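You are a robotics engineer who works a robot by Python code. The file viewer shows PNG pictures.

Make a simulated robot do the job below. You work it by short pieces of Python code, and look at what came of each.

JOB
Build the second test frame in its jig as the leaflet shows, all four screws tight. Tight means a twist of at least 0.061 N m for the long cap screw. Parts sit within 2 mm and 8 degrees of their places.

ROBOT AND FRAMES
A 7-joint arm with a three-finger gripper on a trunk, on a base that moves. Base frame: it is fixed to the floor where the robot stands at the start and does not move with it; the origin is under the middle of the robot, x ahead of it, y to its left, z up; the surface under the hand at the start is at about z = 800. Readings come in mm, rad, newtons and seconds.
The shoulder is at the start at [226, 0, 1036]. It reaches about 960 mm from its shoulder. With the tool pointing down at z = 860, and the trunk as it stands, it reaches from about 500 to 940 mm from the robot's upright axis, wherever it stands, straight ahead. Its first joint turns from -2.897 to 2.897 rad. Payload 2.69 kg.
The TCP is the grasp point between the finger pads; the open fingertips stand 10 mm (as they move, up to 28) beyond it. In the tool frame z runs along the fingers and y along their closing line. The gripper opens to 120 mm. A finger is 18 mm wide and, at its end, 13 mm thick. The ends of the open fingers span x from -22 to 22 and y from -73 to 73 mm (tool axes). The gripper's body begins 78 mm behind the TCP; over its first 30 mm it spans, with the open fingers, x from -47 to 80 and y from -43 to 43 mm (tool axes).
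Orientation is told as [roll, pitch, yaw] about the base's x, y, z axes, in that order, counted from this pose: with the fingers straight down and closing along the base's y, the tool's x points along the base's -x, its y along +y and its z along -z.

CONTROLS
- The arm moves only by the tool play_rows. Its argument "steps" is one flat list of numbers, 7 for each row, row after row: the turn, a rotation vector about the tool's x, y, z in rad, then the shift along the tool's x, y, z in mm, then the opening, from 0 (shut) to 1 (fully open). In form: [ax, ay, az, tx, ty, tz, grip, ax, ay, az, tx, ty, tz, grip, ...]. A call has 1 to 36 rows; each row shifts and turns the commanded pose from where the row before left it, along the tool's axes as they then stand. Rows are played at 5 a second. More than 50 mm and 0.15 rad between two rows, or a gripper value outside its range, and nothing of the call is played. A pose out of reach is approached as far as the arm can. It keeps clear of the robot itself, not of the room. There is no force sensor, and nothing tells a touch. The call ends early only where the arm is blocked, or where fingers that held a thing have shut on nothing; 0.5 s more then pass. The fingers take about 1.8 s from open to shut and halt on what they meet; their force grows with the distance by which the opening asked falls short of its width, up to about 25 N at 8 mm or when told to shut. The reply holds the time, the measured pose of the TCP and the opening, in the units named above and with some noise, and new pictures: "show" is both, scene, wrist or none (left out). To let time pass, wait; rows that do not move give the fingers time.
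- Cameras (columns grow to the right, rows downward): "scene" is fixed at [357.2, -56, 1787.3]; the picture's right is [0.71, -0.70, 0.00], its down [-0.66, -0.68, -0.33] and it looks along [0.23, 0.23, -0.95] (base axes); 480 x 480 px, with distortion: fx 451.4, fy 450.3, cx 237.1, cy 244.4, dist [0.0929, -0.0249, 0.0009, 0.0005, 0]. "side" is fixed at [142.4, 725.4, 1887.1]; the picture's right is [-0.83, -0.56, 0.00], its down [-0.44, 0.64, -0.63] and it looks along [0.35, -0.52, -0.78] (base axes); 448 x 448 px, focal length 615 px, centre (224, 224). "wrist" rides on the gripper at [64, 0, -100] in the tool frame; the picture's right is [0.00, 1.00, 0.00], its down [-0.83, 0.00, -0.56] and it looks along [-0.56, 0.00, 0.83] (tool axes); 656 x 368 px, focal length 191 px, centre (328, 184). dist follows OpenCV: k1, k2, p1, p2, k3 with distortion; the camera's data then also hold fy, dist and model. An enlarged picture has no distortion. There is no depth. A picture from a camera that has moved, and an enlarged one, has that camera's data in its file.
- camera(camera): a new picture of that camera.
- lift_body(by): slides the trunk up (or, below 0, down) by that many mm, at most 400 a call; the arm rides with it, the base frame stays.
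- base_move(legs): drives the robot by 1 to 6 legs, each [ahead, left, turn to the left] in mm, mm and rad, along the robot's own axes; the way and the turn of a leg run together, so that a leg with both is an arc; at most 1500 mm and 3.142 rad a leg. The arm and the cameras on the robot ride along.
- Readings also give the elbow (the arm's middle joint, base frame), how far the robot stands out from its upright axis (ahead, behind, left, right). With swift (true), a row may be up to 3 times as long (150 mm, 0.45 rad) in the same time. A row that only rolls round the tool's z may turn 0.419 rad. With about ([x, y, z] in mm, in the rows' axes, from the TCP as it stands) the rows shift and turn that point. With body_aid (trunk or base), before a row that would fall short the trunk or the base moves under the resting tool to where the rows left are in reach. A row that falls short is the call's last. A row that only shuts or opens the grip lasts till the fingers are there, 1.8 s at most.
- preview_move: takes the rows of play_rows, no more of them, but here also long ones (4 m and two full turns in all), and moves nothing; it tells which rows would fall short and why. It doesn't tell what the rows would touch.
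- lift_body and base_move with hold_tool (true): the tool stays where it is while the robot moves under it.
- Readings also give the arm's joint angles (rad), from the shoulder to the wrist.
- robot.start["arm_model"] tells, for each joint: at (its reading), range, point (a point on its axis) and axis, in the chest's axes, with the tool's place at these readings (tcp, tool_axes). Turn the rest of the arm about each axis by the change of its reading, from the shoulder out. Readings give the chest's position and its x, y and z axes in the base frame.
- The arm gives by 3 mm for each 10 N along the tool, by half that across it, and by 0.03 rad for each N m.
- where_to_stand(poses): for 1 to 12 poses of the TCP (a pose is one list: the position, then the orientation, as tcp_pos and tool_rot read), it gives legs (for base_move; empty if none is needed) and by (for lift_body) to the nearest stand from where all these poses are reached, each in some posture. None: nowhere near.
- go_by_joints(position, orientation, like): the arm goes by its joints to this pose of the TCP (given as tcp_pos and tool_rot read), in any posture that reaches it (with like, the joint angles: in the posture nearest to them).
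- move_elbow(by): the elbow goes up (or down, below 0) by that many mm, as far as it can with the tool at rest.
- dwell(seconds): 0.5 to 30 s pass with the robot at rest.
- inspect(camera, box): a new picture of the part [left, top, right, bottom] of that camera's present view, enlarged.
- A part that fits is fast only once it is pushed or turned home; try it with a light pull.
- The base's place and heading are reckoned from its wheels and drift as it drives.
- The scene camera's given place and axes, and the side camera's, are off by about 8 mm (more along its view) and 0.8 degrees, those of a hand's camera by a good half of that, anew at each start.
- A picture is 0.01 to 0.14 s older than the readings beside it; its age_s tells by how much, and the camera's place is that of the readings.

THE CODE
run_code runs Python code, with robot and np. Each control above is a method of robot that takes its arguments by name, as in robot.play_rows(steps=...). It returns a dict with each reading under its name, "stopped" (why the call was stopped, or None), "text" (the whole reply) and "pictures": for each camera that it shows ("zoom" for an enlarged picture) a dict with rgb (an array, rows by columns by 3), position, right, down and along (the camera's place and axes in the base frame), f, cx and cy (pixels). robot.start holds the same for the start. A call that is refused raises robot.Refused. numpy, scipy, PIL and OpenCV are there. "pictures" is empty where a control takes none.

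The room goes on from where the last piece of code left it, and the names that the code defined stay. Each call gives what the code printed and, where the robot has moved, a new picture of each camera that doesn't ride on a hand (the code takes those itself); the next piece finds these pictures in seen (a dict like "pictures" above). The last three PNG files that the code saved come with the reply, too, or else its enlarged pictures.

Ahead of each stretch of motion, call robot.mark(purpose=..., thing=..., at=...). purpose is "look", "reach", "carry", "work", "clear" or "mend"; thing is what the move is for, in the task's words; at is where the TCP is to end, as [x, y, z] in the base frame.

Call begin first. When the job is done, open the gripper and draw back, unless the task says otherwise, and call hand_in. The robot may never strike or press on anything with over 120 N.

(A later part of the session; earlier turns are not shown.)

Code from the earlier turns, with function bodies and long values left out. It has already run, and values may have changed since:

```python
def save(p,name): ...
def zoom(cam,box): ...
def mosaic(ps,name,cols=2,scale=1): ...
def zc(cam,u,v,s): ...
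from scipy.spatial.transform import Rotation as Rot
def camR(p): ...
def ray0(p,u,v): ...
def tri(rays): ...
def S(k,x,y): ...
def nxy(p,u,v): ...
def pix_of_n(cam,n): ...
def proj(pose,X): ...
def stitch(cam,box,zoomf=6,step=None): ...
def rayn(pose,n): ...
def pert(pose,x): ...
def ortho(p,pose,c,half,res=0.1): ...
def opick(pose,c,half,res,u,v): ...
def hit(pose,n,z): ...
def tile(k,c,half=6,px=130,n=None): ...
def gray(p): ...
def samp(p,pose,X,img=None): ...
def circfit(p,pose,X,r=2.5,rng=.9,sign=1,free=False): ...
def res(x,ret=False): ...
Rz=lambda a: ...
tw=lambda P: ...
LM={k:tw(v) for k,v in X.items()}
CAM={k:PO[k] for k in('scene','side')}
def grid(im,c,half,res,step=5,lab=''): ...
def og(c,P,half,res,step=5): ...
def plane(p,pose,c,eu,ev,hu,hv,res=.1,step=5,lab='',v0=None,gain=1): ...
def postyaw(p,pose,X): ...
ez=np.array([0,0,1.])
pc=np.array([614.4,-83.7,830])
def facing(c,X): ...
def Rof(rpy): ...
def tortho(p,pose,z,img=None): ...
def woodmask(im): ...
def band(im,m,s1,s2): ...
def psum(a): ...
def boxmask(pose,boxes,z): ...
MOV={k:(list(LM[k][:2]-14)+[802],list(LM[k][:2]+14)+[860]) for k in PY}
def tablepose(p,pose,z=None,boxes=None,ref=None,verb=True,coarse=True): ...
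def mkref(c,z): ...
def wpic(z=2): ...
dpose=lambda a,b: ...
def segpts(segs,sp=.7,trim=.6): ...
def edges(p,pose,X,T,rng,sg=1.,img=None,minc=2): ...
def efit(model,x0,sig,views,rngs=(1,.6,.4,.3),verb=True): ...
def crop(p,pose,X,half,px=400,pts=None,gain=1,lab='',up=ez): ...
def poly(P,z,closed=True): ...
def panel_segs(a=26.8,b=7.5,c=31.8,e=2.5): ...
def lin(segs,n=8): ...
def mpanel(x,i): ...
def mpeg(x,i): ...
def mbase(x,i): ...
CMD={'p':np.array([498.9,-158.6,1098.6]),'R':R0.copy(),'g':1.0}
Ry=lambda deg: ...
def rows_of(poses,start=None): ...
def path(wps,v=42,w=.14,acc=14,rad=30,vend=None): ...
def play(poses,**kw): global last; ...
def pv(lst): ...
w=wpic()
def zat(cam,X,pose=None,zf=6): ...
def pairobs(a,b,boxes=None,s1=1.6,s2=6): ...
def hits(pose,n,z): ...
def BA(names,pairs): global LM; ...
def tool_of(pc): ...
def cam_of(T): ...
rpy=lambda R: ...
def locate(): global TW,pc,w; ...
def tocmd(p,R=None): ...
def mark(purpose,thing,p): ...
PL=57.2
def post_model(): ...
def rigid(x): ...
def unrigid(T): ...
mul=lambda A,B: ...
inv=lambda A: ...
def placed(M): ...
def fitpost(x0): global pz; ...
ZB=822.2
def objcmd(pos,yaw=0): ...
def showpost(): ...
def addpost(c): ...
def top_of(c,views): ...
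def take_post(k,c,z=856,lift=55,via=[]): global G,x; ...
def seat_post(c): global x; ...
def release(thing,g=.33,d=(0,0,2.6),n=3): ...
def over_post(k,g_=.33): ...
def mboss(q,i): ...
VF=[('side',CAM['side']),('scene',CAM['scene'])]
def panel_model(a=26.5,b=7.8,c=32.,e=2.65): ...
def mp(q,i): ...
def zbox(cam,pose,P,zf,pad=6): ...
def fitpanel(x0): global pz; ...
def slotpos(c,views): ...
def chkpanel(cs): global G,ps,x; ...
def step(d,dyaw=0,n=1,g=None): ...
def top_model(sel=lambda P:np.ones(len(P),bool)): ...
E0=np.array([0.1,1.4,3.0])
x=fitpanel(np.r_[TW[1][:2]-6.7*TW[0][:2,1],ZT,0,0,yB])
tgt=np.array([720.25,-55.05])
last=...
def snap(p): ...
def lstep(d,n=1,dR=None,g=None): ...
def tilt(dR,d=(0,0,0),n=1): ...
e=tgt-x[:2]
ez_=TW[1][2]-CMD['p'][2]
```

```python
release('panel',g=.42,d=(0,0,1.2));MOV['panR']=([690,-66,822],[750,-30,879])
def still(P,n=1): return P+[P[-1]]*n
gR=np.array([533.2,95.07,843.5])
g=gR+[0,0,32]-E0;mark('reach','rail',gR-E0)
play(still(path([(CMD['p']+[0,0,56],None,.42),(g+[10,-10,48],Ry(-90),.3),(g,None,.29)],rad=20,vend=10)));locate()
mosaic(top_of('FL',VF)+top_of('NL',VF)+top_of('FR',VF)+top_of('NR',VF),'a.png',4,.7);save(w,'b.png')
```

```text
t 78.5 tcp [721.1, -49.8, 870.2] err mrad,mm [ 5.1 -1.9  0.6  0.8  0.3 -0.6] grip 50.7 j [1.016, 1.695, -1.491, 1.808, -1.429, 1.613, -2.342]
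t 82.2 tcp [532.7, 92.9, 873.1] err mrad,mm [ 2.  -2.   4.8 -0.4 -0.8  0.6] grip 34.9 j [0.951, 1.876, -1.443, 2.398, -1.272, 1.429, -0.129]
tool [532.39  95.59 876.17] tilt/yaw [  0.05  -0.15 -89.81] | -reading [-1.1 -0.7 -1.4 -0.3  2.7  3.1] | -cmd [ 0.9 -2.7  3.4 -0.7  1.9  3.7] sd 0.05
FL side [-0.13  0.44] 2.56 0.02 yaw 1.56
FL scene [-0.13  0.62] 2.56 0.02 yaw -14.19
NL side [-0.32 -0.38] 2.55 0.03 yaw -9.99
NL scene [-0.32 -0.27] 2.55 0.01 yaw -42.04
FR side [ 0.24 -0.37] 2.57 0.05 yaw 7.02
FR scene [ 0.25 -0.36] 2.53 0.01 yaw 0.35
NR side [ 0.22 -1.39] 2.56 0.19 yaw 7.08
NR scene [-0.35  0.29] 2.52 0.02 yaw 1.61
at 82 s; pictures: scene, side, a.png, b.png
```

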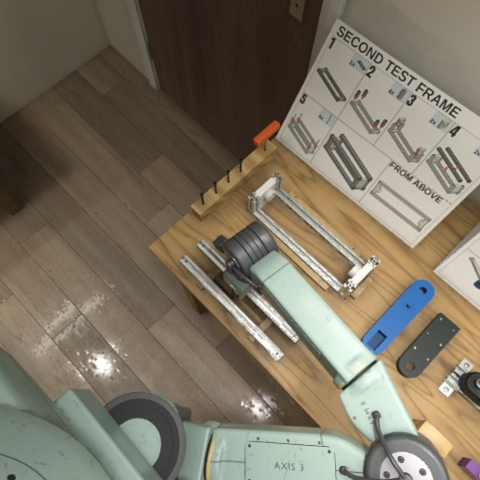

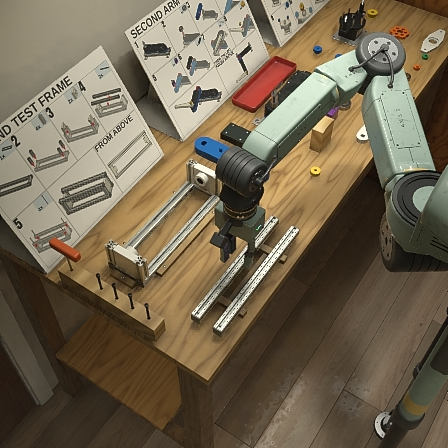

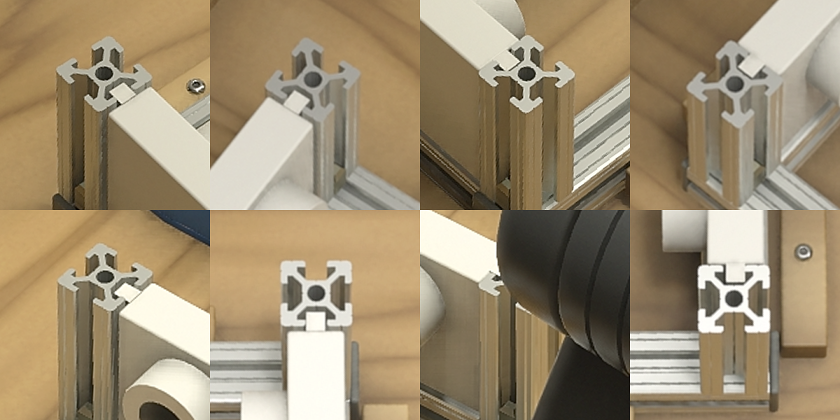

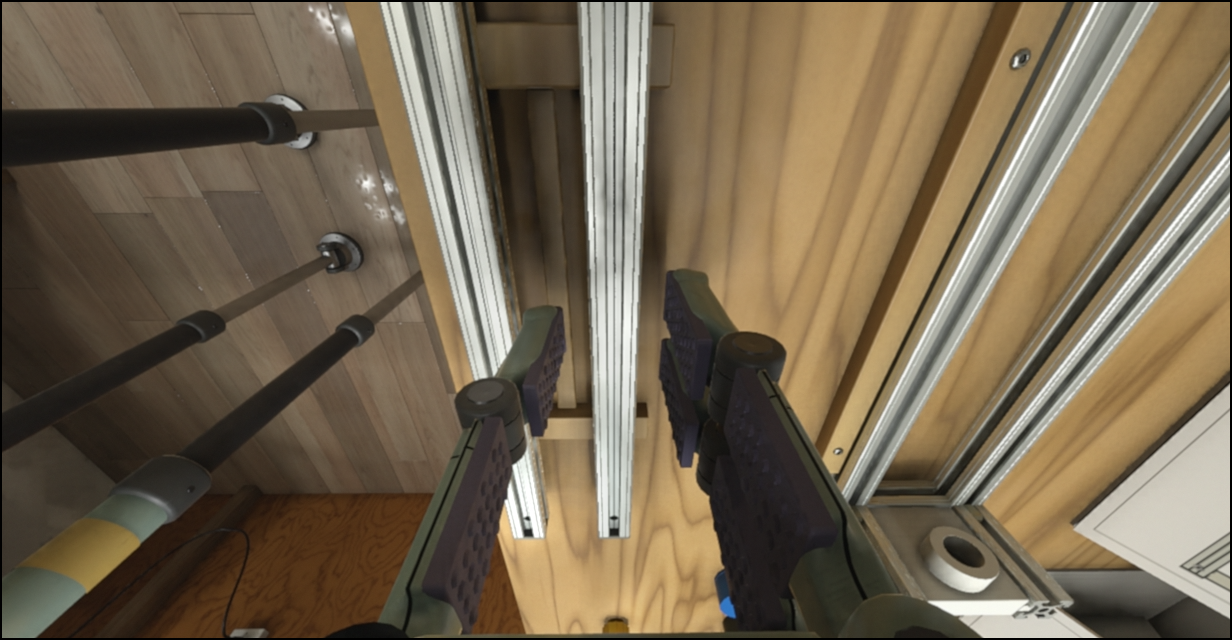

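```python
def rail_model():
    segs=[]
    for y0 in np.arange(-145,145,29):
        segs+=[([s*3.6,y0,20],[s*3.6,y0+29,20]) for s in(-1,1)]
    for sy in(-1,1):
        segs+=[([s*9,sy*150,20],[s*3.5,sy*150,20]) for s in(-1,1)]
    P,T=lin(segs,8);a=np.linspace(-2,2,24);C_=np.stack([2.52*np.cos(a),2.52*np.sin(a),13.9+0*a],1);Tt=np.stack([-np.sin(a),np.cos(a),0*a],1)
    return np.r_[P,C_+[0,140,0],C_-[0,140,0]],np.r_[T,Tt,Tt]
RAIL=rail_model()
def fitrail(x0,show=True,rngs=(1.5,1,.6,.4,.3)):
    global RV
    R,t=rigid(x0);ends=[t+R@[0,s*125,14] for s in(1,-1)]
    RV=[(zat(c,e),CAM[c]) for c in('side','scene') for e in ends]
    x=efit(placed(RAIL),x0,[1,1,1,1,.2,1],RV,rngs)
    R,t=rigid(x);print('ends',t+140*R[:,1],t-140*R[:,1])
    if show: mosaic([crop(*v,t+R@[0,s*138,4],24,350,placed(RAIL)(x,0)[0],1.1) for v,s in zip(RV,(1,-1,1,-1))],'a.png',4)
    return x
p,R=tocmd(gR,Ry(-90));mark('reach','rail',p)
play(path([(p,R,None)])+[(p,R,0.)]);assert 18<last['grip_width']<22
locate();x=fitrail([TW[1][0],95.07,816.25,0,0,rpy(TW[0])[2]+90]);G=mul(inv(TW),rigid(x));print(G[1])
tgt=np.array([757.26,85.14]);tyaw=.08
T=mul((Rz(np.radians(tyaw)),np.r_[tgt,895]),inv(G));p=T[1]-[0,2,3];R=T[0];print(rpy(R));assert np.abs(rpy(R)-[0,0,-90]).max()<1.5
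mark('carry','rail',p-[0,0,16])
play(still(path([(CMD['p']+[0,0,100],None,0),(p+[0,0,22],R,0),(p,R,0)],vend=6,rad=50,v=34,acc=10),2))
locate();x=fitrail(unrigid(mul(TW,G)));print(mul(inv(TW),rigid(x))[1])
```

```text
t 83.9 tcp [533.2, 94.7, 839.8] err mrad,mm [ 1.9 -1.7 -0.8 -0.7  1.6 -0. ] grip 19.8 j [0.93, 1.847, -1.541, 2.41, -1.363, 1.384, -0.103]
tool [533.82  96.02 843.65] tilt/yaw [  0.1   -0.09 -90.24] | -reading [ 0.7 -2.6  0.1  0.6  1.3  3.8] | -cmd [ 2.6 -4.3 -0.8 -0.1  2.9  3.8] sd 0.06
fit [533.944  95.037 816.252   0.019  -0.075  -0.129] sd [0.057 0.024 0.049 0.019 0.163 0.01 ] n [106, 85, 101, 99] med 0.32
ends [534.258 235.037 816.299] [533.63  -44.962 816.205]
[-1.03   0.084 27.394]
[  0.077  -0.016 -90.028]
t 87.2 tcp [757.0, 83.8, 919.5] err mrad,mm [-0.3  1.3 -5.7 -0.2 -0.3  0.1] grip 19.8 j [0.67, 1.831, -1.515, 1.606, -1.309, 1.614, -0.618]
tool [757.79  86.68 923.26] tilt/yaw [  0.09  -0.1  -90.25] | -reading [ 0.5 -2.8  1.8  0.8  2.9  3.8] | -cmd [ 0.2 -1.6 -3.9  0.6  2.6  3.9] sd 0.04
fit [757.984  85.824 895.879   0.043  -0.012  -0.154] sd [0.063 0.028 0.052 0.02  0.161 0.015] n [103, 106, 103, 42] med 0.34
ends [758.36  225.823 895.985] [757.609 -54.176 895.773]
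[-0.902  0.145 27.38 ]
at 87 s; pictures: scene, side, a.png
```

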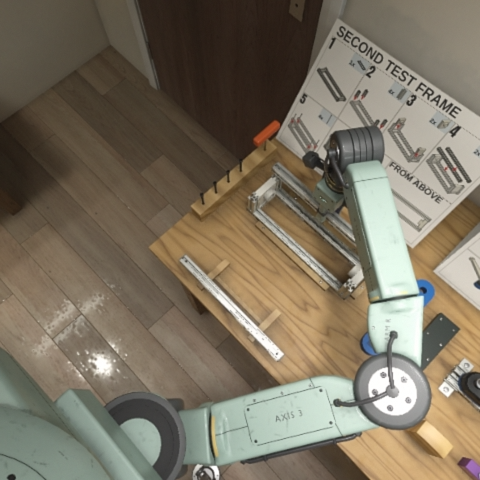

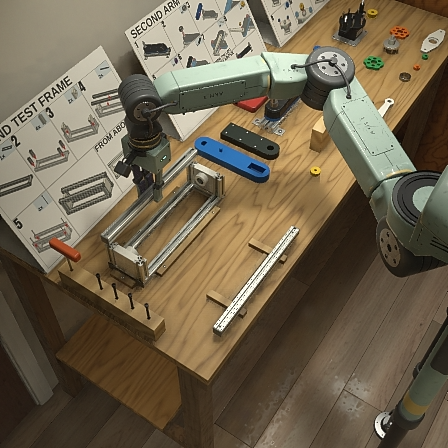

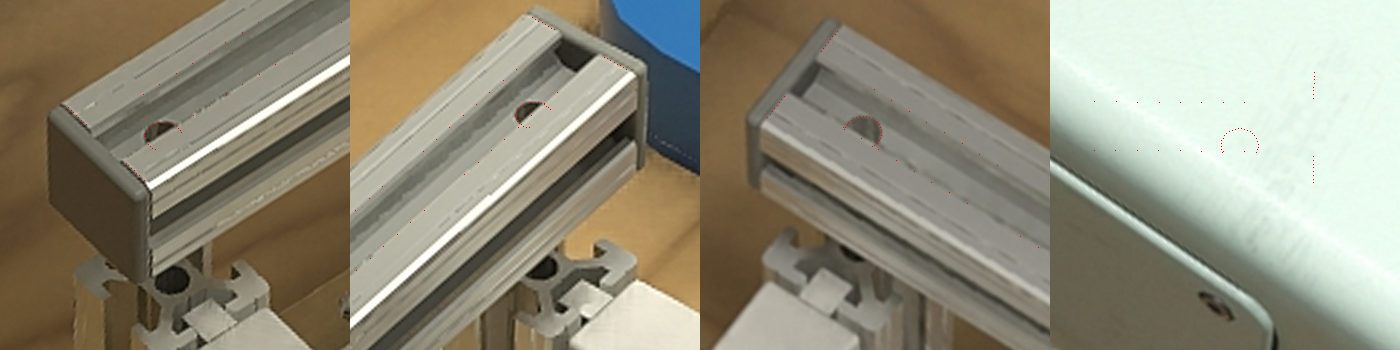

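```python
G=mul(inv(TW),rigid(x))
def fine(d,dR=(0,0,0),n=1,rest=2):
    return play(still([(CMD['p']+np.array(d)*(i+1)/n,Rot.from_rotvec(np.radians(dR)*(i+1)/n).as_matrix()@CMD['R'],CMD['g']) for i in range(n)],rest))
fine([-.71,-.71,-6],n=2,rest=1);locate();x=fitrail(unrigid(mul(TW,G)));e=tgt-x[:2];print(e)
if np.abs(e).max()<.55:
    mark('work','rail',CMD['p']-[0,0,11]);fine([0,0,ZB+PL-x[2]-2],n=5,rest=0);locate();x=fitrail(unrigid(mul(TW,G)))
```

```text
t 87.9 tcp [756.9, 84.2, 914.9] err mrad,mm [-0.3 -0.7 -3.7  0.4  0.8  1.5] grip 19.8 j [0.674, 1.824, -1.522, 1.616, -1.316, 1.604, -0.613]
tool [756.52  86.69 916.79] tilt/yaw [  0.06  -0.15 -90.21] | -reading [ 0.  -1.5  0.6 -0.4  2.5  1.9] | -cmd [-0.3 -2.3 -3.1  0.1  3.3  3.4] sd 0.04
fit [756.707  85.901 889.571   0.008   0.104  -0.123] sd [0.064 0.028 0.053 0.021 0.165 0.016] n [104, 104, 105, 40] med 0.35
ends [757.006 225.901 889.59 ] [756.407 -54.099 889.551]
[ 0.553 -0.761]
at 88 s; pictures: scene, side, a.png
```

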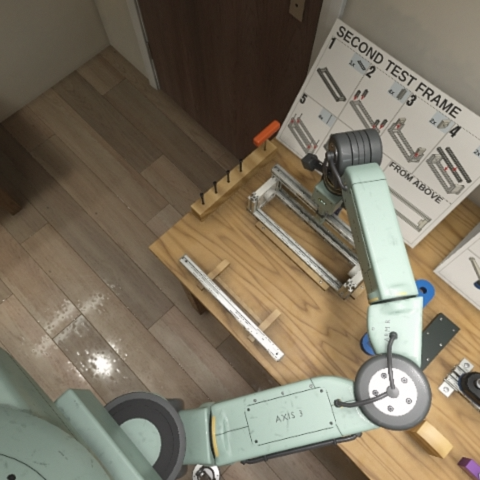

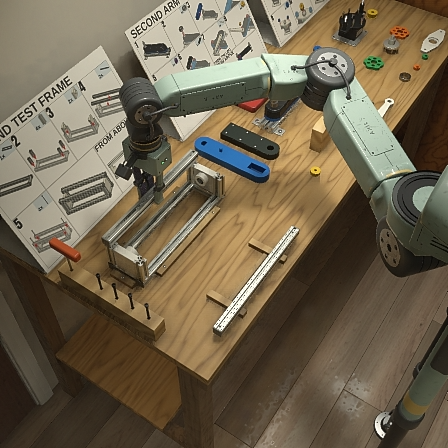

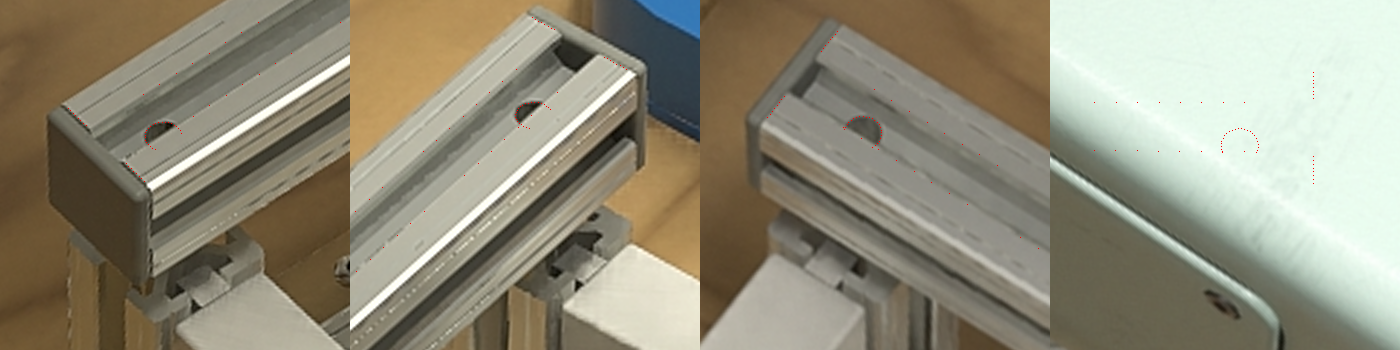

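```python
mark('work','rail',CMD['p']-[0,0,11])
p0=CMD['p']+[.4,-.4,0];play([(p0-[0,0,d],CMD['R'],0) for d in(.5,2,4,6.5,9.5,12.3)]);locate();x=fitrail(unrigid(mul(TW,G)))
```

```text
t 89.3 tcp [756.6, 84.3, 904.3] err mrad,mm [-1.3 -0.7  0.3 -0.3  1.3  3.2] grip 19.8 j [0.675, 1.81, -1.534, 1.625, -1.33, 1.59, -0.613]
tool [756.63  85.91 906.78] tilt/yaw [  0.1   -0.16 -90.14] | -reading [ 1.8 -1.8 -2.3  0.   1.6  2.5] | -cmd [ 0.4 -2.6 -2.  -0.2  2.9  5.7] sd 0.04
fit [756.831  85.059 879.413   0.054   0.076  -0.051] sd [0.064 0.027 0.051 0.019 0.162 0.015] n [97, 104, 102, 39] med 0.35
ends [756.957 225.059 879.544] [756.706 -54.941 879.282]
at 89 s; pictures: scene, side, a.png
```

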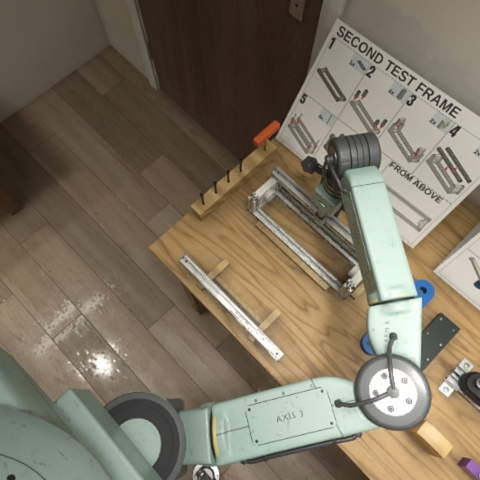

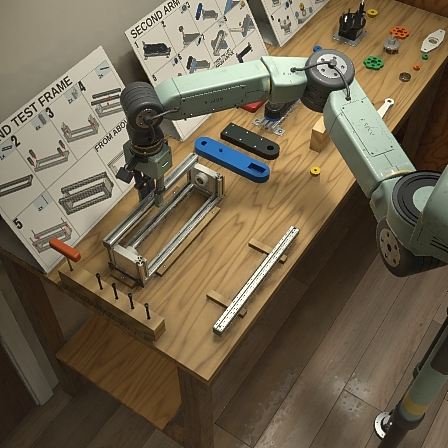

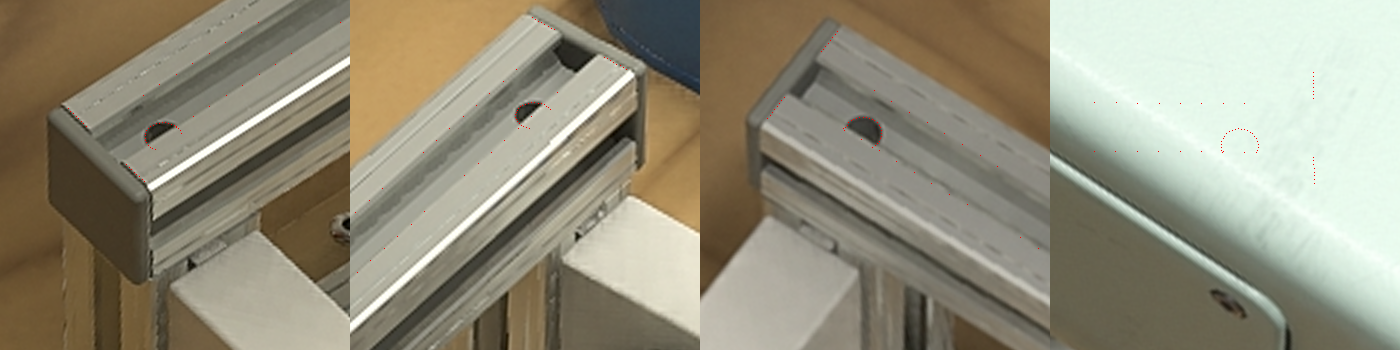

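```python
release('rail',g=.29,d=(0,0,2));MOV['railF']=([747,-67,879],[768,237,900])
E1=np.array([0,2.6,3.7]);gR=np.array([481.2,95.07,843.5])
g=gR+[0,0,32]-E1;mark('reach','rail',gR-E1)
play(still(path([(CMD['p']+[0,0,46],None,.29),(np.r_[g[0]+60,g[1],935],Ry(-90),.29),(g+[0,0,25],Ry(-90),.29),(g,None,.29)],rad=20,vend=10)));locate()
xF=fitrail(x)
```

```text
t 90.6 tcp [756.6, 84.4, 904.3] err mrad,mm [-1.3 -0.7  0.3 -0.3  1.4  1.2] grip 34.7 j [0.675, 1.812, -1.534, 1.625, -1.33, 1.59, -0.611]
t 93.3 tcp [481.4, 92.4, 873.0] err mrad,mm [-0.  -1.  -0.2  0.2 -0.1  1.2] grip 34.7 j [0.984, 1.871, -1.384, 2.541, -1.251, 1.424, -0.007]
tool [481.65  94.41 875.53] tilt/yaw [  0.1   -0.14 -90.13] | -reading [ 1.8 -1.4 -2.   0.2  2.   2.5] | -cmd [ 1.8 -2.4 -2.2  0.4  1.9  3.7] sd 0.06
fit [756.877  85.096 879.412   0.054   0.123  -0.024] sd [0.058 0.025 0.053 0.021 0.151 0.014] n [109, 119, 115, 113] med 0.33
ends [756.935 225.096 879.544] [756.818 -54.904 879.28 ]
at 93 s; pictures: scene, side, a.png
```

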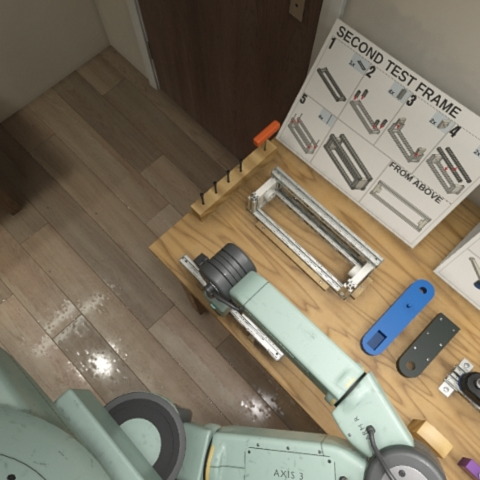

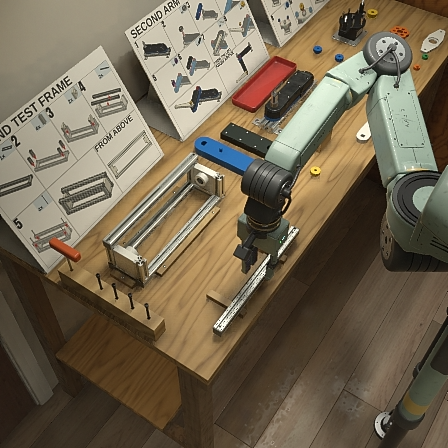

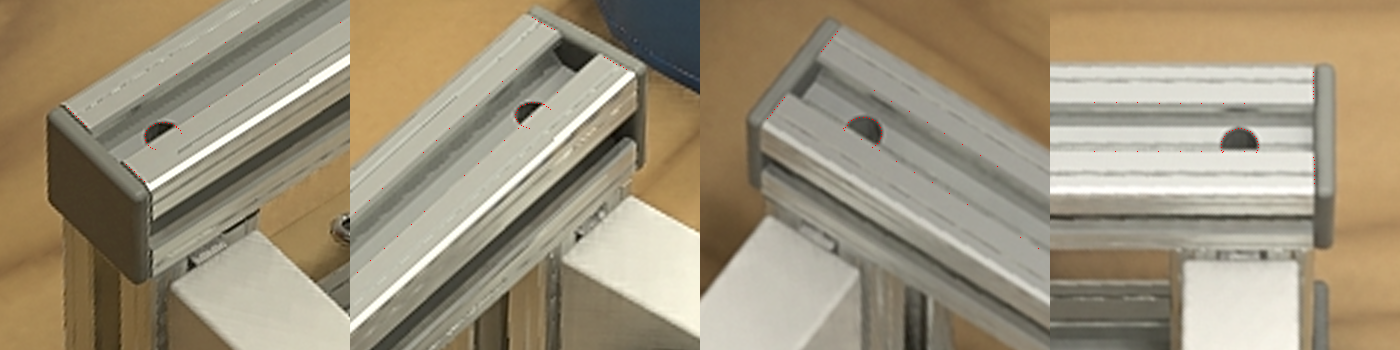

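```python
_=top_of('NL',VF)+top_of('NR',VF)
p,R=tocmd(gR);mark('reach','rail',p)
play(path([(p,R,None)])+[(p,R,0.)]);assert 18<last['grip_width']<22
locate();x=fitrail([TW[1][0],95.07,816.25,0,0,rpy(TW[0])[2]+90]);G=mul(inv(TW),rigid(x));print(G[1])
tgt=np.array([682.47,85.03]);tyaw=0
T=mul((Rz(np.radians(tyaw)),np.r_[tgt,893]),inv(G));p=T[1]-[0.2,2.6,3.6];R=T[0];print(rpy(R));assert np.abs(rpy(R)-[0,0,-90]).max()<1.5
mark('carry','rail',p-[0,0,14])
play(still(path([(CMD['p']+[6,0,100],None,0),(p+[0,0,24],R,0),(p,R,0)],vend=6,rad=50,v=34,acc=10),2))
locate();x=fitrail(unrigid(mul(TW,G)));G=mul(inv(TW),rigid(x));print(G[1],tgt-x[:2])
```

```text
NL side [-0.33 -0.38] 2.55 0.03 yaw -10.34
NL scene [-0.32 -0.26] 2.55 0.02 yaw -42.04
NR side [-0.38  0.16] 2.53 0.04 yaw -37.95
NR scene [-0.35  0.29] 2.52 0.02 yaw 2.5
t 94.9 tcp [480.8, 94.2, 840.6] err mrad,mm [-0.  -0.  -0.2  0.   1.1  0.8] grip 20.1 j [0.955, 1.848, -1.499, 2.559, -1.358, 1.377, 0.024]
tool [481.21  96.48 843.14] tilt/yaw [  0.09  -0.04 -90.1 ] | -reading [ 1.5 -0.6 -1.6  0.4  2.3  2.5] | -cmd [ 1.5 -0.6 -1.8  0.5  3.3  3.4] sd 0.07
fit [481.401  95.03  816.269   0.012  -0.083  -0.048] sd [0.057 0.023 0.051 0.02  0.165 0.009] n [104, 87, 83, 110] med 0.33
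ends [481.518 235.03  816.3  ] [481.283 -44.97  816.238]
[-1.488  0.174 26.864]
[  0.075   0.048 -90.054]
t 98.0 tcp [682.4, 84.6, 917.1] err mrad,mm [-1.3 -0.8  0.7  0.3  0.7  0.8] grip 20.1 j [0.801, 1.848, -1.466, 1.894, -1.274, 1.578, -0.461]
tool [682.56  86.33 919.11] tilt/yaw [  0.07  -0.01 -90.11] | -reading [ 1.3 -0.1 -1.8  0.2  1.7  2. ] | -cmd [-0.  -1.  -1.   0.4  2.4  2.8] sd 0.05
fit [682.642  84.902 892.371   0.021  -0.14   -0.048] sd [0.061 0.028 0.051 0.019 0.163 0.014] n [105, 107, 88, 60] med 0.34
ends [682.76  224.902 892.422] [682.524 -55.098 892.319]
[-1.458  0.084 26.733] [-0.172  0.128]
at 98 s; pictures: scene, side, a.png
```

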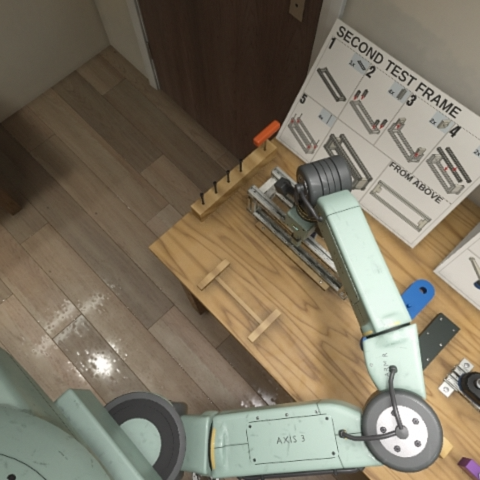

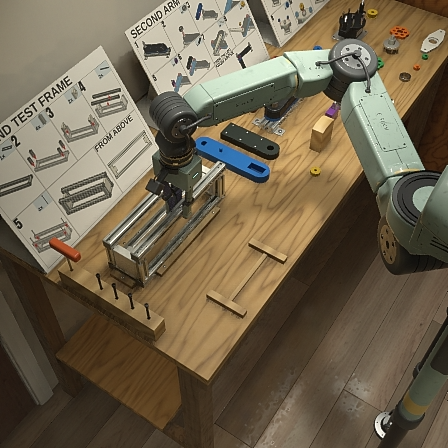

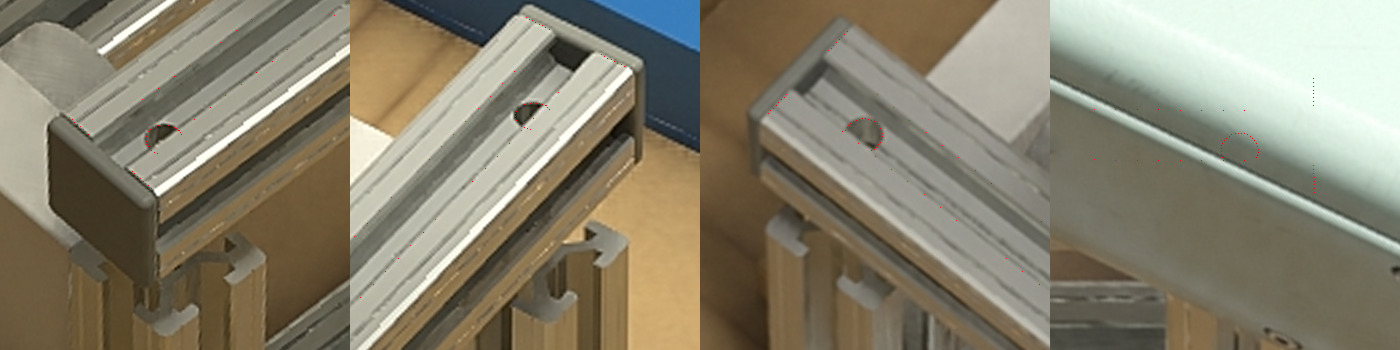

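```python
mark('work','rail',CMD['p']-[0,0,13])
p0=CMD['p'].copy();play([(p0-[0,0,d],CMD['R'],0) for d in(2,4,6,9,12,15.4)]);locate();x=fitrail(unrigid(mul(TW,G)))
```

```text
t 99.4 tcp [680.7, 83.6, 902.5] err mrad,mm [-1.3 -1.8  0.7 -1.4 -0.3  1.6] grip 20.1 j [0.801, 1.833, -1.487, 1.906, -1.297, 1.56, -0.454]
tool [682.05  86.44 905.96] tilt/yaw [  0.08  -0.02 -90.11] | -reading [ 1.4  0.6 -1.6  1.4  2.8  3.5] | -cmd [ 0.  -1.2 -0.9 -0.1  2.6  5.1] sd 0.07
fit [682.144  85.154 879.479   0.038  -0.2    -0.043] sd [0.061 0.029 0.053 0.019 0.163 0.013] n [105, 107, 88, 58] med 0.34
ends [682.248 225.154 879.572] [682.04  -54.846 879.386]
at 99 s; pictures: scene, side, a.png
```

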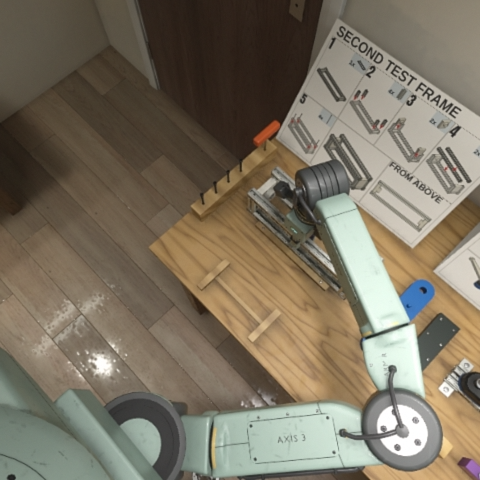

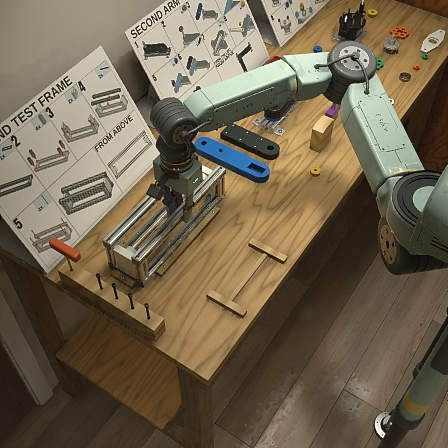

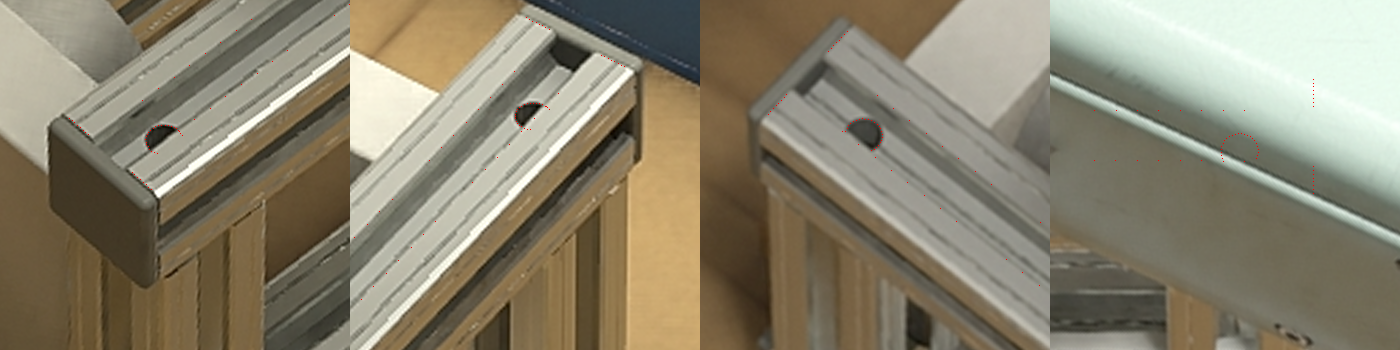

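```python
release('rail',g=.29,d=(0.15,0,2.2));MOV['railN']=([672,-67,879],[693,237,900])
SX=6.4
gS=np.array([600.05+SX,304.87,914]);g=gS+[0,0,19]-E0;mark('reach','long cap screw',gS-E0)
play(still(path([(CMD['p']+[0,0,48],None,.29),(g+[0,0,22],Ry(0),.18),(g,None,.18)],rad=18,vend=8),2));locate()
xN=fitrail(x)
ps=zat('side',LM['S1']);pz=zat('wrist',LM['S1'],pc,4)
mosaic([plane(ps,CAM['side'],TW[1]-[0,10.8,15],[1,0,0],ez,30,30,.15,gain=2),crop(ps,CAM['side'],LM['S1']+[0,0,15],35,400,gain=1.5),crop(pz,pc,LM['S1']+[0,0,15],25,400,gain=1.5)],'b.png',3)
```

```text
t 100.9 tcp [681.8, 84.0, 901.6] err mrad,mm [-1.3 -0.8  0.7 -0.5  0.1 -1.5] grip 35.0 j [0.799, 1.833, -1.489, 1.904, -1.297, 1.559, -0.456]
t 104.8 tcp [606.2, 304.2, 932.1] err mrad,mm [ 1.  -7.  -4.  -0.1  0.7  2.1] grip 21.2 j [0.251, 1.787, -1.403, 1.801, -1.326, 1.679, -1.555]
tool [605.44 304.91 934.15] tilt/yaw [ 0.14 -0.27 -0.31] | -reading [ 1.5  2.2 -1.5 -0.8  0.7  2. ] | -cmd [ 2.5 -4.8 -5.5 -0.9  1.4  4.1] sd 0.05
fit [682.48   84.973 879.858   0.452  -0.197   0.201] sd [0.111 0.098 0.17  0.04  0.178 0.026] n [63, 119, 41, 35] med 0.34
ends [681.989 224.968 880.96 ] [682.971 -55.022 878.755]
at 105 s; pictures: scene, side, a.png, b.png
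```

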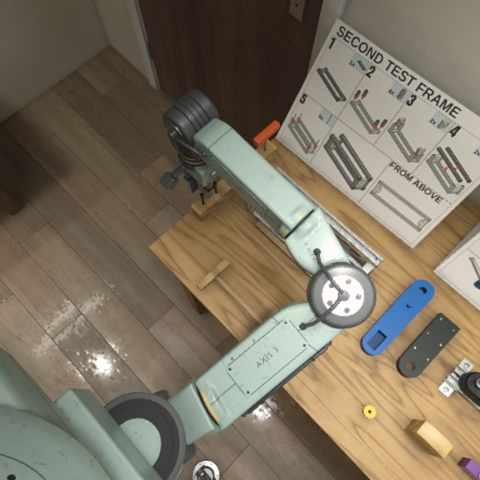

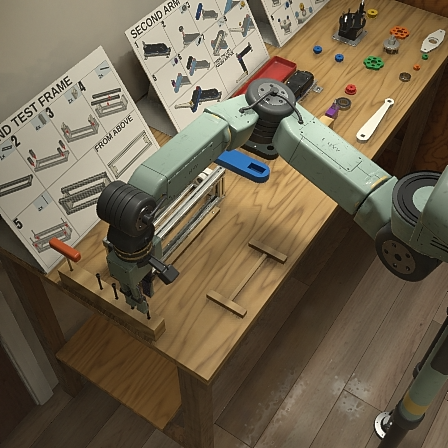

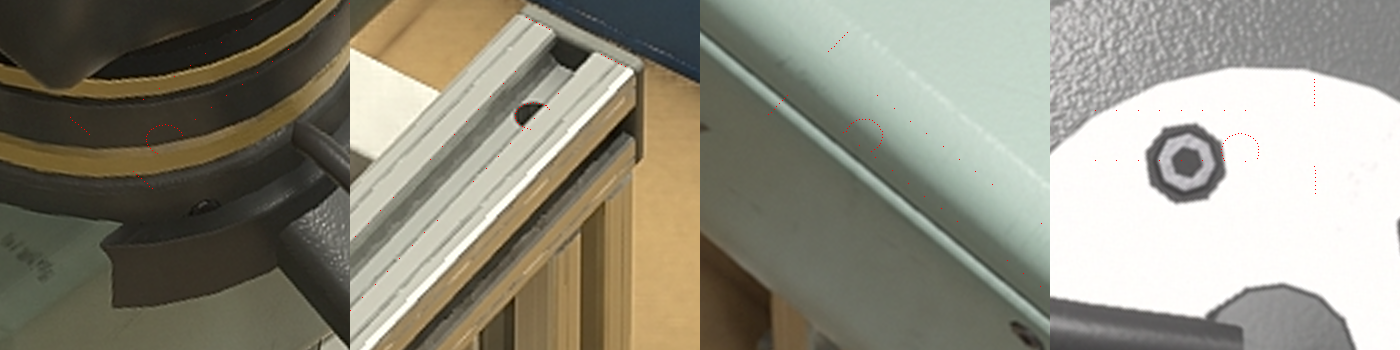

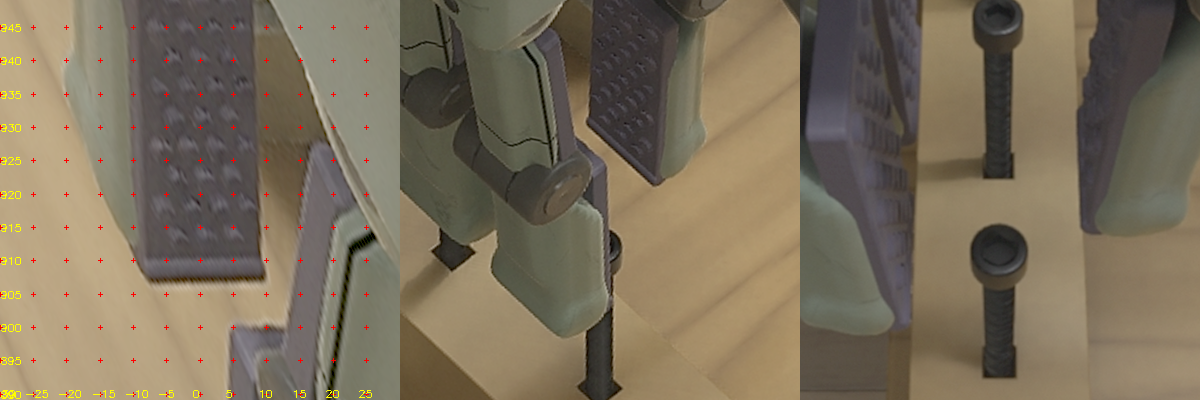

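```python
xN=x.copy();SX=6.2
p,R=tocmd([600.05+SX,304.87,912.5]);p[2]+=.5;mark('reach','long cap screw',p)
play(path([(p,R,None)],acc=8)+[(p,R,0.)]);locate()
ps=zat('side',LM['S1']);pz=zat('wrist',LM['S1']-[0,0,10],pc,5)
mosaic([crop(ps,CAM['side'],LM['S1']-[0,0,10],35,500,gain=1.5),crop(pz,pc,LM['S1']-[0,0,10],25,500,gain=1.5)],'b.png',2)
```

```text
t 106.4 tcp [606.0, 302.8, 911.1] err mrad,mm [ 1.  -5.   2.  -1.2 -0.6  2.2] grip 7.9 j [0.257, 1.761, -1.435, 1.819, -1.358, 1.653, -1.56]
tool [606.07 304.23 913.5 ] tilt/yaw [ 0.16 -0.26  0.16] | -reading [1.8 0.5 0.7 0.1 1.4 2.4] | -cmd [ 2.8 -4.5  2.7 -1.1  0.8  4.7] sd 0.06
at 106 s; pictures: scene, side, b.png
```

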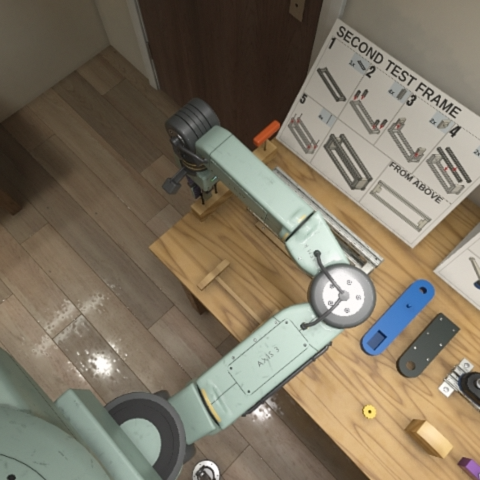

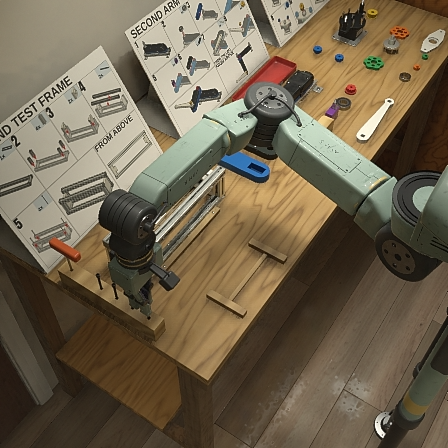

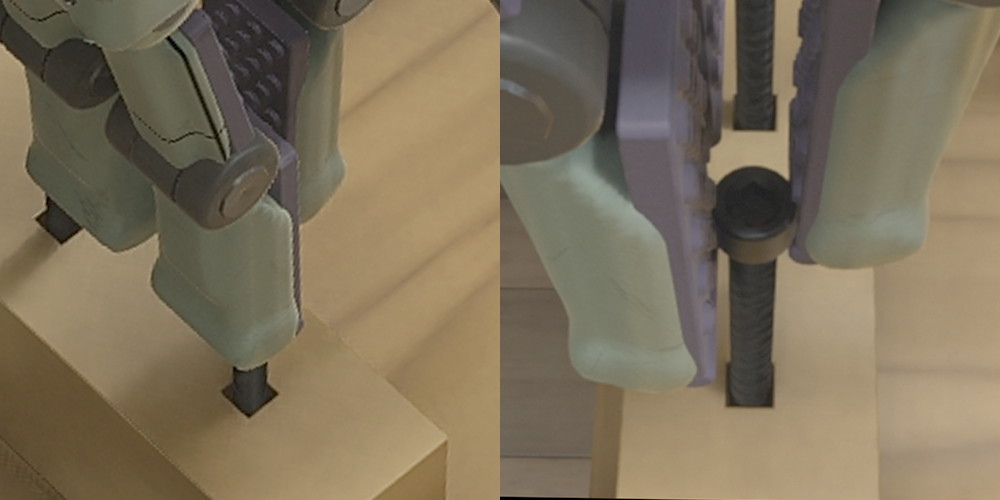

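```python
HO={'FR':np.array([756.82,-54.90]),'FL':np.array([756.94,225.10]),'NR':np.array([682.2,-54.85]),'NL':np.array([682.3,225.15])};ZH=893.3;ZR=899.4
p=np.r_[HO['FR']+[6,0],1014]-[0,1.2,3.3];mark('carry','long cap screw',p-[0,0,85])
play(still(path([(CMD['p']+[0,0,122],None,0),(p+[0,0,20],None,0),(p,None,0)],vend=6,rad=18,v=36,acc=9),2));locate()
T_=np.r_[HO['FR'],905]
ps=zat('side',T_+[0,0,35]);pz=zat('wrist',T_+[0,0,45],pc,4)
mosaic([crop(ps,CAM['side'],T_+[0,0,40],40,450,gain=1.3),crop(ps,CAM['side'],T_,12,450,gain=1.3),crop(pz,pc,T_+[0,0,50],32,450,gain=1.3)],'b.png',3)
```

```text
t 110.9 tcp [761.0, -55.8, 1012.5] err mrad,mm [ 1.  -5.   2.  -1.8  0.3  1.8] grip 7.9 j [0.89, 1.862, -1.328, 1.492, -1.293, 1.822, -2.471]
tool [ 760.37  -54.39 1014.79] tilt/yaw [ 0.13 -0.24  0.17] | -reading [ 1.3  0.7  0.9 -0.6  1.4  2.3] | -cmd [ 2.3 -4.3  2.9 -2.5  1.7  4.1] sd 0.12
at 111 s; pictures: scene, side, b.png
```

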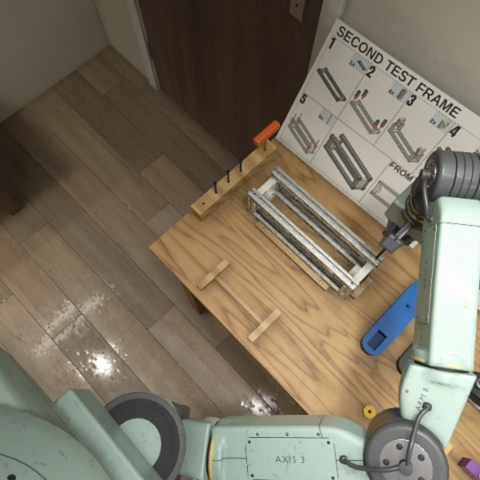

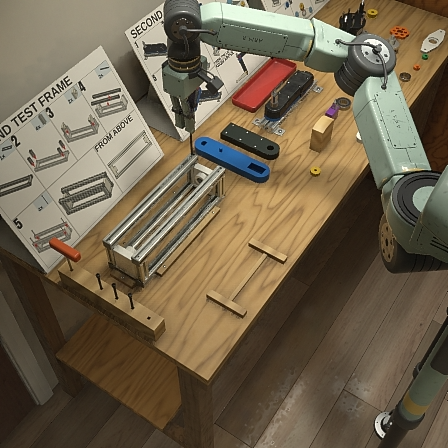

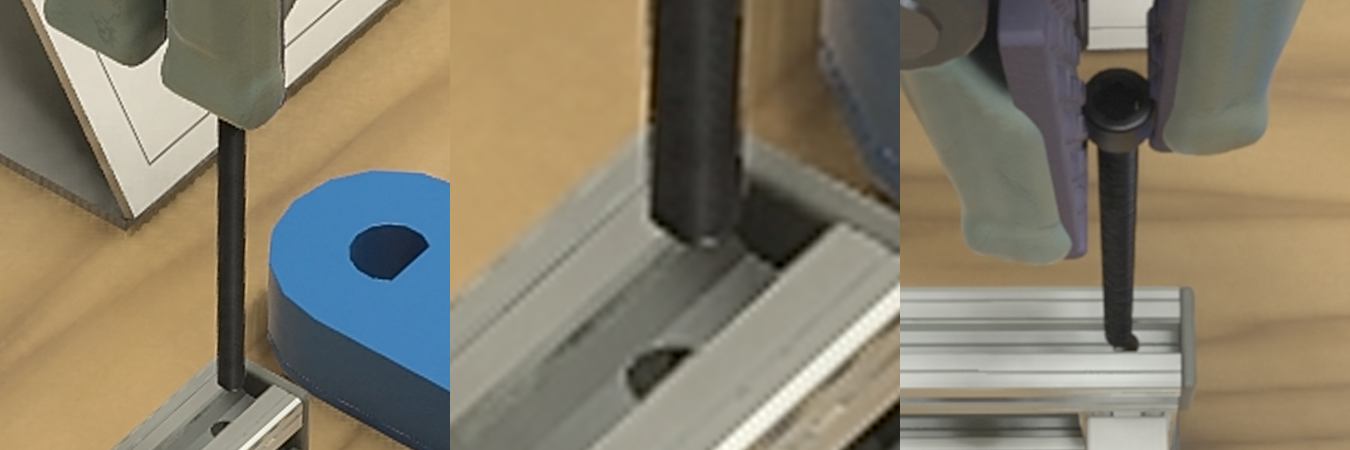

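```python
def axis_of(q): 
    a=np.array([np.tan(np.radians(q[4])),-np.tan(np.radians(q[3])),1]);return a/np.linalg.norm(a)
def mscrew(views,hs,tip=True,r=2.3,rt=1.2):
    def f(q,i):
        a=axis_of(q);t=np.array(q[:3]);d=t+a*30-views[i][1][1];d-=a*(d@a);d/=np.linalg.norm(d);s=np.cross(d,a)
        h=np.linspace(*hs[i],25);P=[t+np.outer(h,a)+k*r*s for k in(-1,1)];T=[np.tile(a,(25,1))]*2
        if tip:
            an=np.linspace(-.7,.7,8);P.append(t+rt*(np.outer(np.cos(an),-d)+np.outer(np.sin(an),s)));T.append(np.outer(np.sin(an),d)+np.outer(np.cos(an),s))
        return np.vstack(P),np.vstack(T)
    return f
psc=zat('scene',T_);pz=zat('wrist',T_+[0,0,40],pc,5)
SV=[(ps,CAM['side']),(pz,pc),(psc,CAM['scene'])]
m=mscrew(SV,[(4,75),(5,75),(4,30)],tip=False)
q=efit(m,[755.2,-53,905,.5,0],[2,2,.001,1,1],SV,(2,1.2,.6,.3))
for v in SV: print(circfit(*v,np.r_[HO['FR'],ZH]))
def upright(v,X,hu=6,hv=10,res=.05,gain=1.5,step=2):
    d=np.array(X)-v[1][1];d[2]=0;d/=np.linalg.norm(d);return plane(*v,X,[d[1],-d[0],0],ez,hu,hv,res,step,gain=gain)
mosaic([upright(v,q[:3]) for v in SV]+[crop(*SV[1],q[:3],5,400,gain=1.6)],'b.png',4)
```

```text
fit [754.337 -53.649 905.      0.181   0.215] sd [0.141 0.051 0.001 0.08  0.2  ] n [44, 50, 50] med 0.52
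(array([756.927, -54.874, 893.3  ]), np.float64(2.506817807382656), np.float64(0.07343070586431368))
(array([756.916, -55.138, 893.3  ]), np.float64(2.4954918028529445), np.float64(0.12281243467242513))
(array([756.779, -54.963, 893.3  ]), np.float64(2.5630384783398164), np.float64(0.08640676001152188))
at 111 s; pictures: b.png
```

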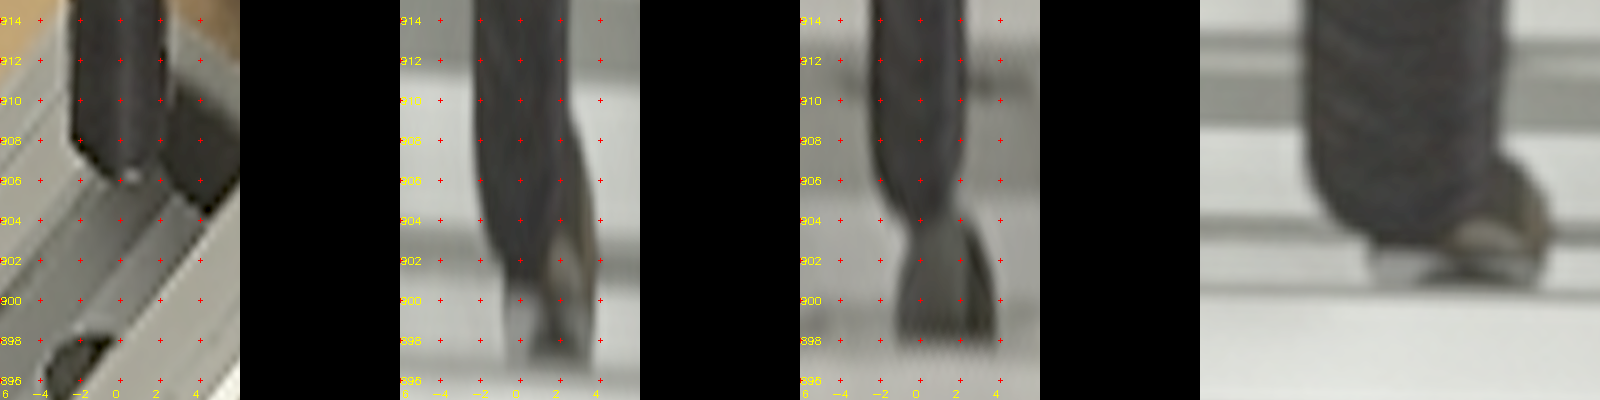

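```python
q[2]=908.4;TIP=TW[0].T@(q[:3]-TW[1]);AX=TW[0].T@axis_of(q);print(TIP)
def chkscrew(c,cams=('side','scene'),hmin=3,rngs=(1.2,.6,.3),hmax=(75,75,30)):
    global q,SV
    locate();t=TW[1]+TW[0]@TIP;a=TW[0]@AX;q0=np.r_[t,-np.degrees(a[1]),np.degrees(a[0])]
    h0=max(hmin,ZR+4-t[2]) if t[2]<ZH else hmin
    SV=[(zat('wrist',t+[0,0,max(42,(h0+90)/2)],pc,5),pc)]+[(zat(k,t+[0,0,40]),CAM[k]) for k in cams]
    m=mscrew(SV,[(h0,min(80,max(h,h0+15))) for h in hmax],tip=False)
    q=efit(m,q0,[1,1,.001,.5,.5],SV,rngs);e=HO[c]-q[:2];print('tip',q[:3].round(2),'to hole',e.round(2),'u,v',np.round([(e[0]+e[1])*.707,(e[1]-e[0])*.707],2))
    X=np.r_[HO[c],ZR+3]
    mosaic([crop(*v,X,12,300,m(q,i)[0],1.4) for i,v in enumerate(SV)]+[crop(*SV[0],t+[0,0,86],12,300,None,1.4)],'b.png',4);return e
fine([2.4,-1.25,-6.5],n=2);e=chkscrew('FR')
```

```text
[  6.481   0.515 106.367]
t 111.8 tcp [761.9, -58.1, 1005.9] err mrad,mm [ 1.  -5.   2.  -3.3 -0.8  1.7] grip 7.9 j [0.892, 1.852, -1.337, 1.492, -1.302, 1.813, -2.477]
tool [ 762.8   -56.53 1008.09] tilt/yaw [ 0.18 -0.15  0.17] | -reading [2.1 2.3 0.9 0.9 1.6 2.2] | -cmd [ 3.1 -2.7  2.9 -2.4  0.8  3.9] sd 0.14
fit [756.54  -55.794 901.704   0.163   0.283] sd [0.136 0.05  0.001 0.08  0.197] n [50, 41, 50] med 0.53
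tip [756.54 -55.79 901.7 ] to hole [0.28 0.89] u,v [0.83 0.43]
at 112 s; pictures: scene, side, b.png
```

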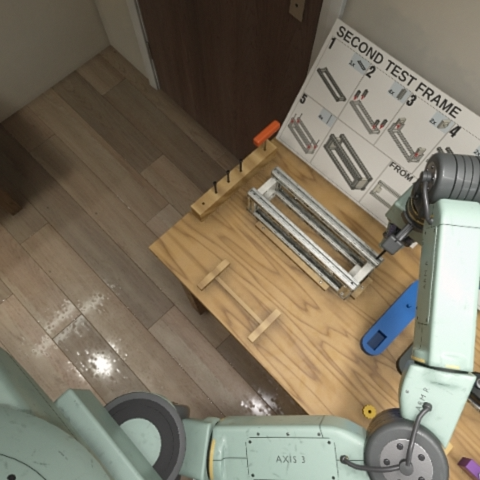

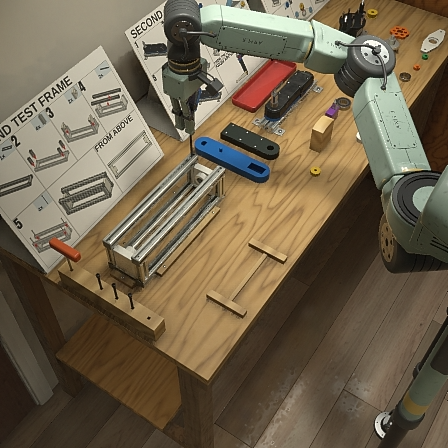

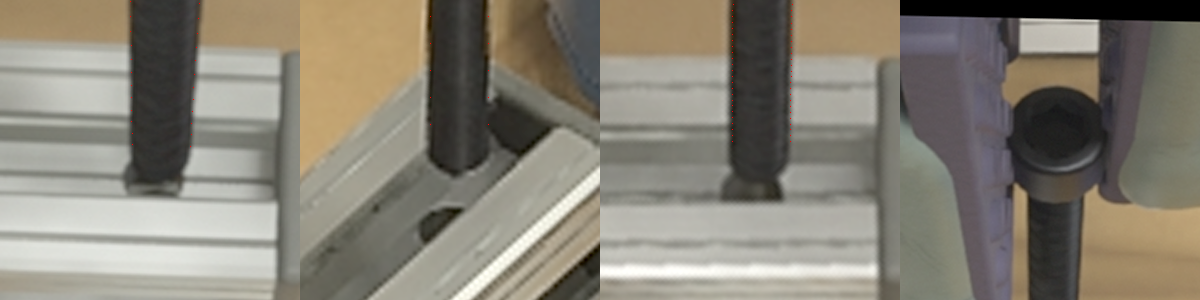

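```python
U=np.array([1,1,0])*.7071;V=np.array([-1,1,0])*.7071
p0=CMD['p']+.55*U;play(still([(p0-[0,0,d],CMD['R'],0) for d in(1,4,7)],1));e=chkscrew('FR',hmin=8)
if np.linalg.norm(e)<.6:
    mark('work','long cap screw',CMD['p']-[0,0,76]);fine([0,0,-3],n=2,rest=1);e=chkscrew('FR',hmin=8)
```

```text
t 112.9 tcp [762.4, -56.7, 999.0] err mrad,mm [ 1.  -5.   2.  -3.2  0.3  1.8] grip 7.9 j [0.892, 1.843, -1.344, 1.501, -1.311, 1.803, -2.473]
tool [ 763.69  -55.68 1001.19] tilt/yaw [ 0.16 -0.15  0.18] | -reading [1.8 2.4 1.1 1.3 1.  2.2] | -cmd [ 2.8 -2.6  3.1 -1.9  1.3  4. ] sd 0.15
fit [757.545 -54.534 894.807   0.535   0.217] sd [0.148 0.061 0.001 0.09  0.208] n [35, 41, 50] med 0.56
tip [757.55 -54.53 894.81] to hole [-0.73 -0.37] u,v [-0.77  0.25]
at 113 s; pictures: scene, side, b.png
```

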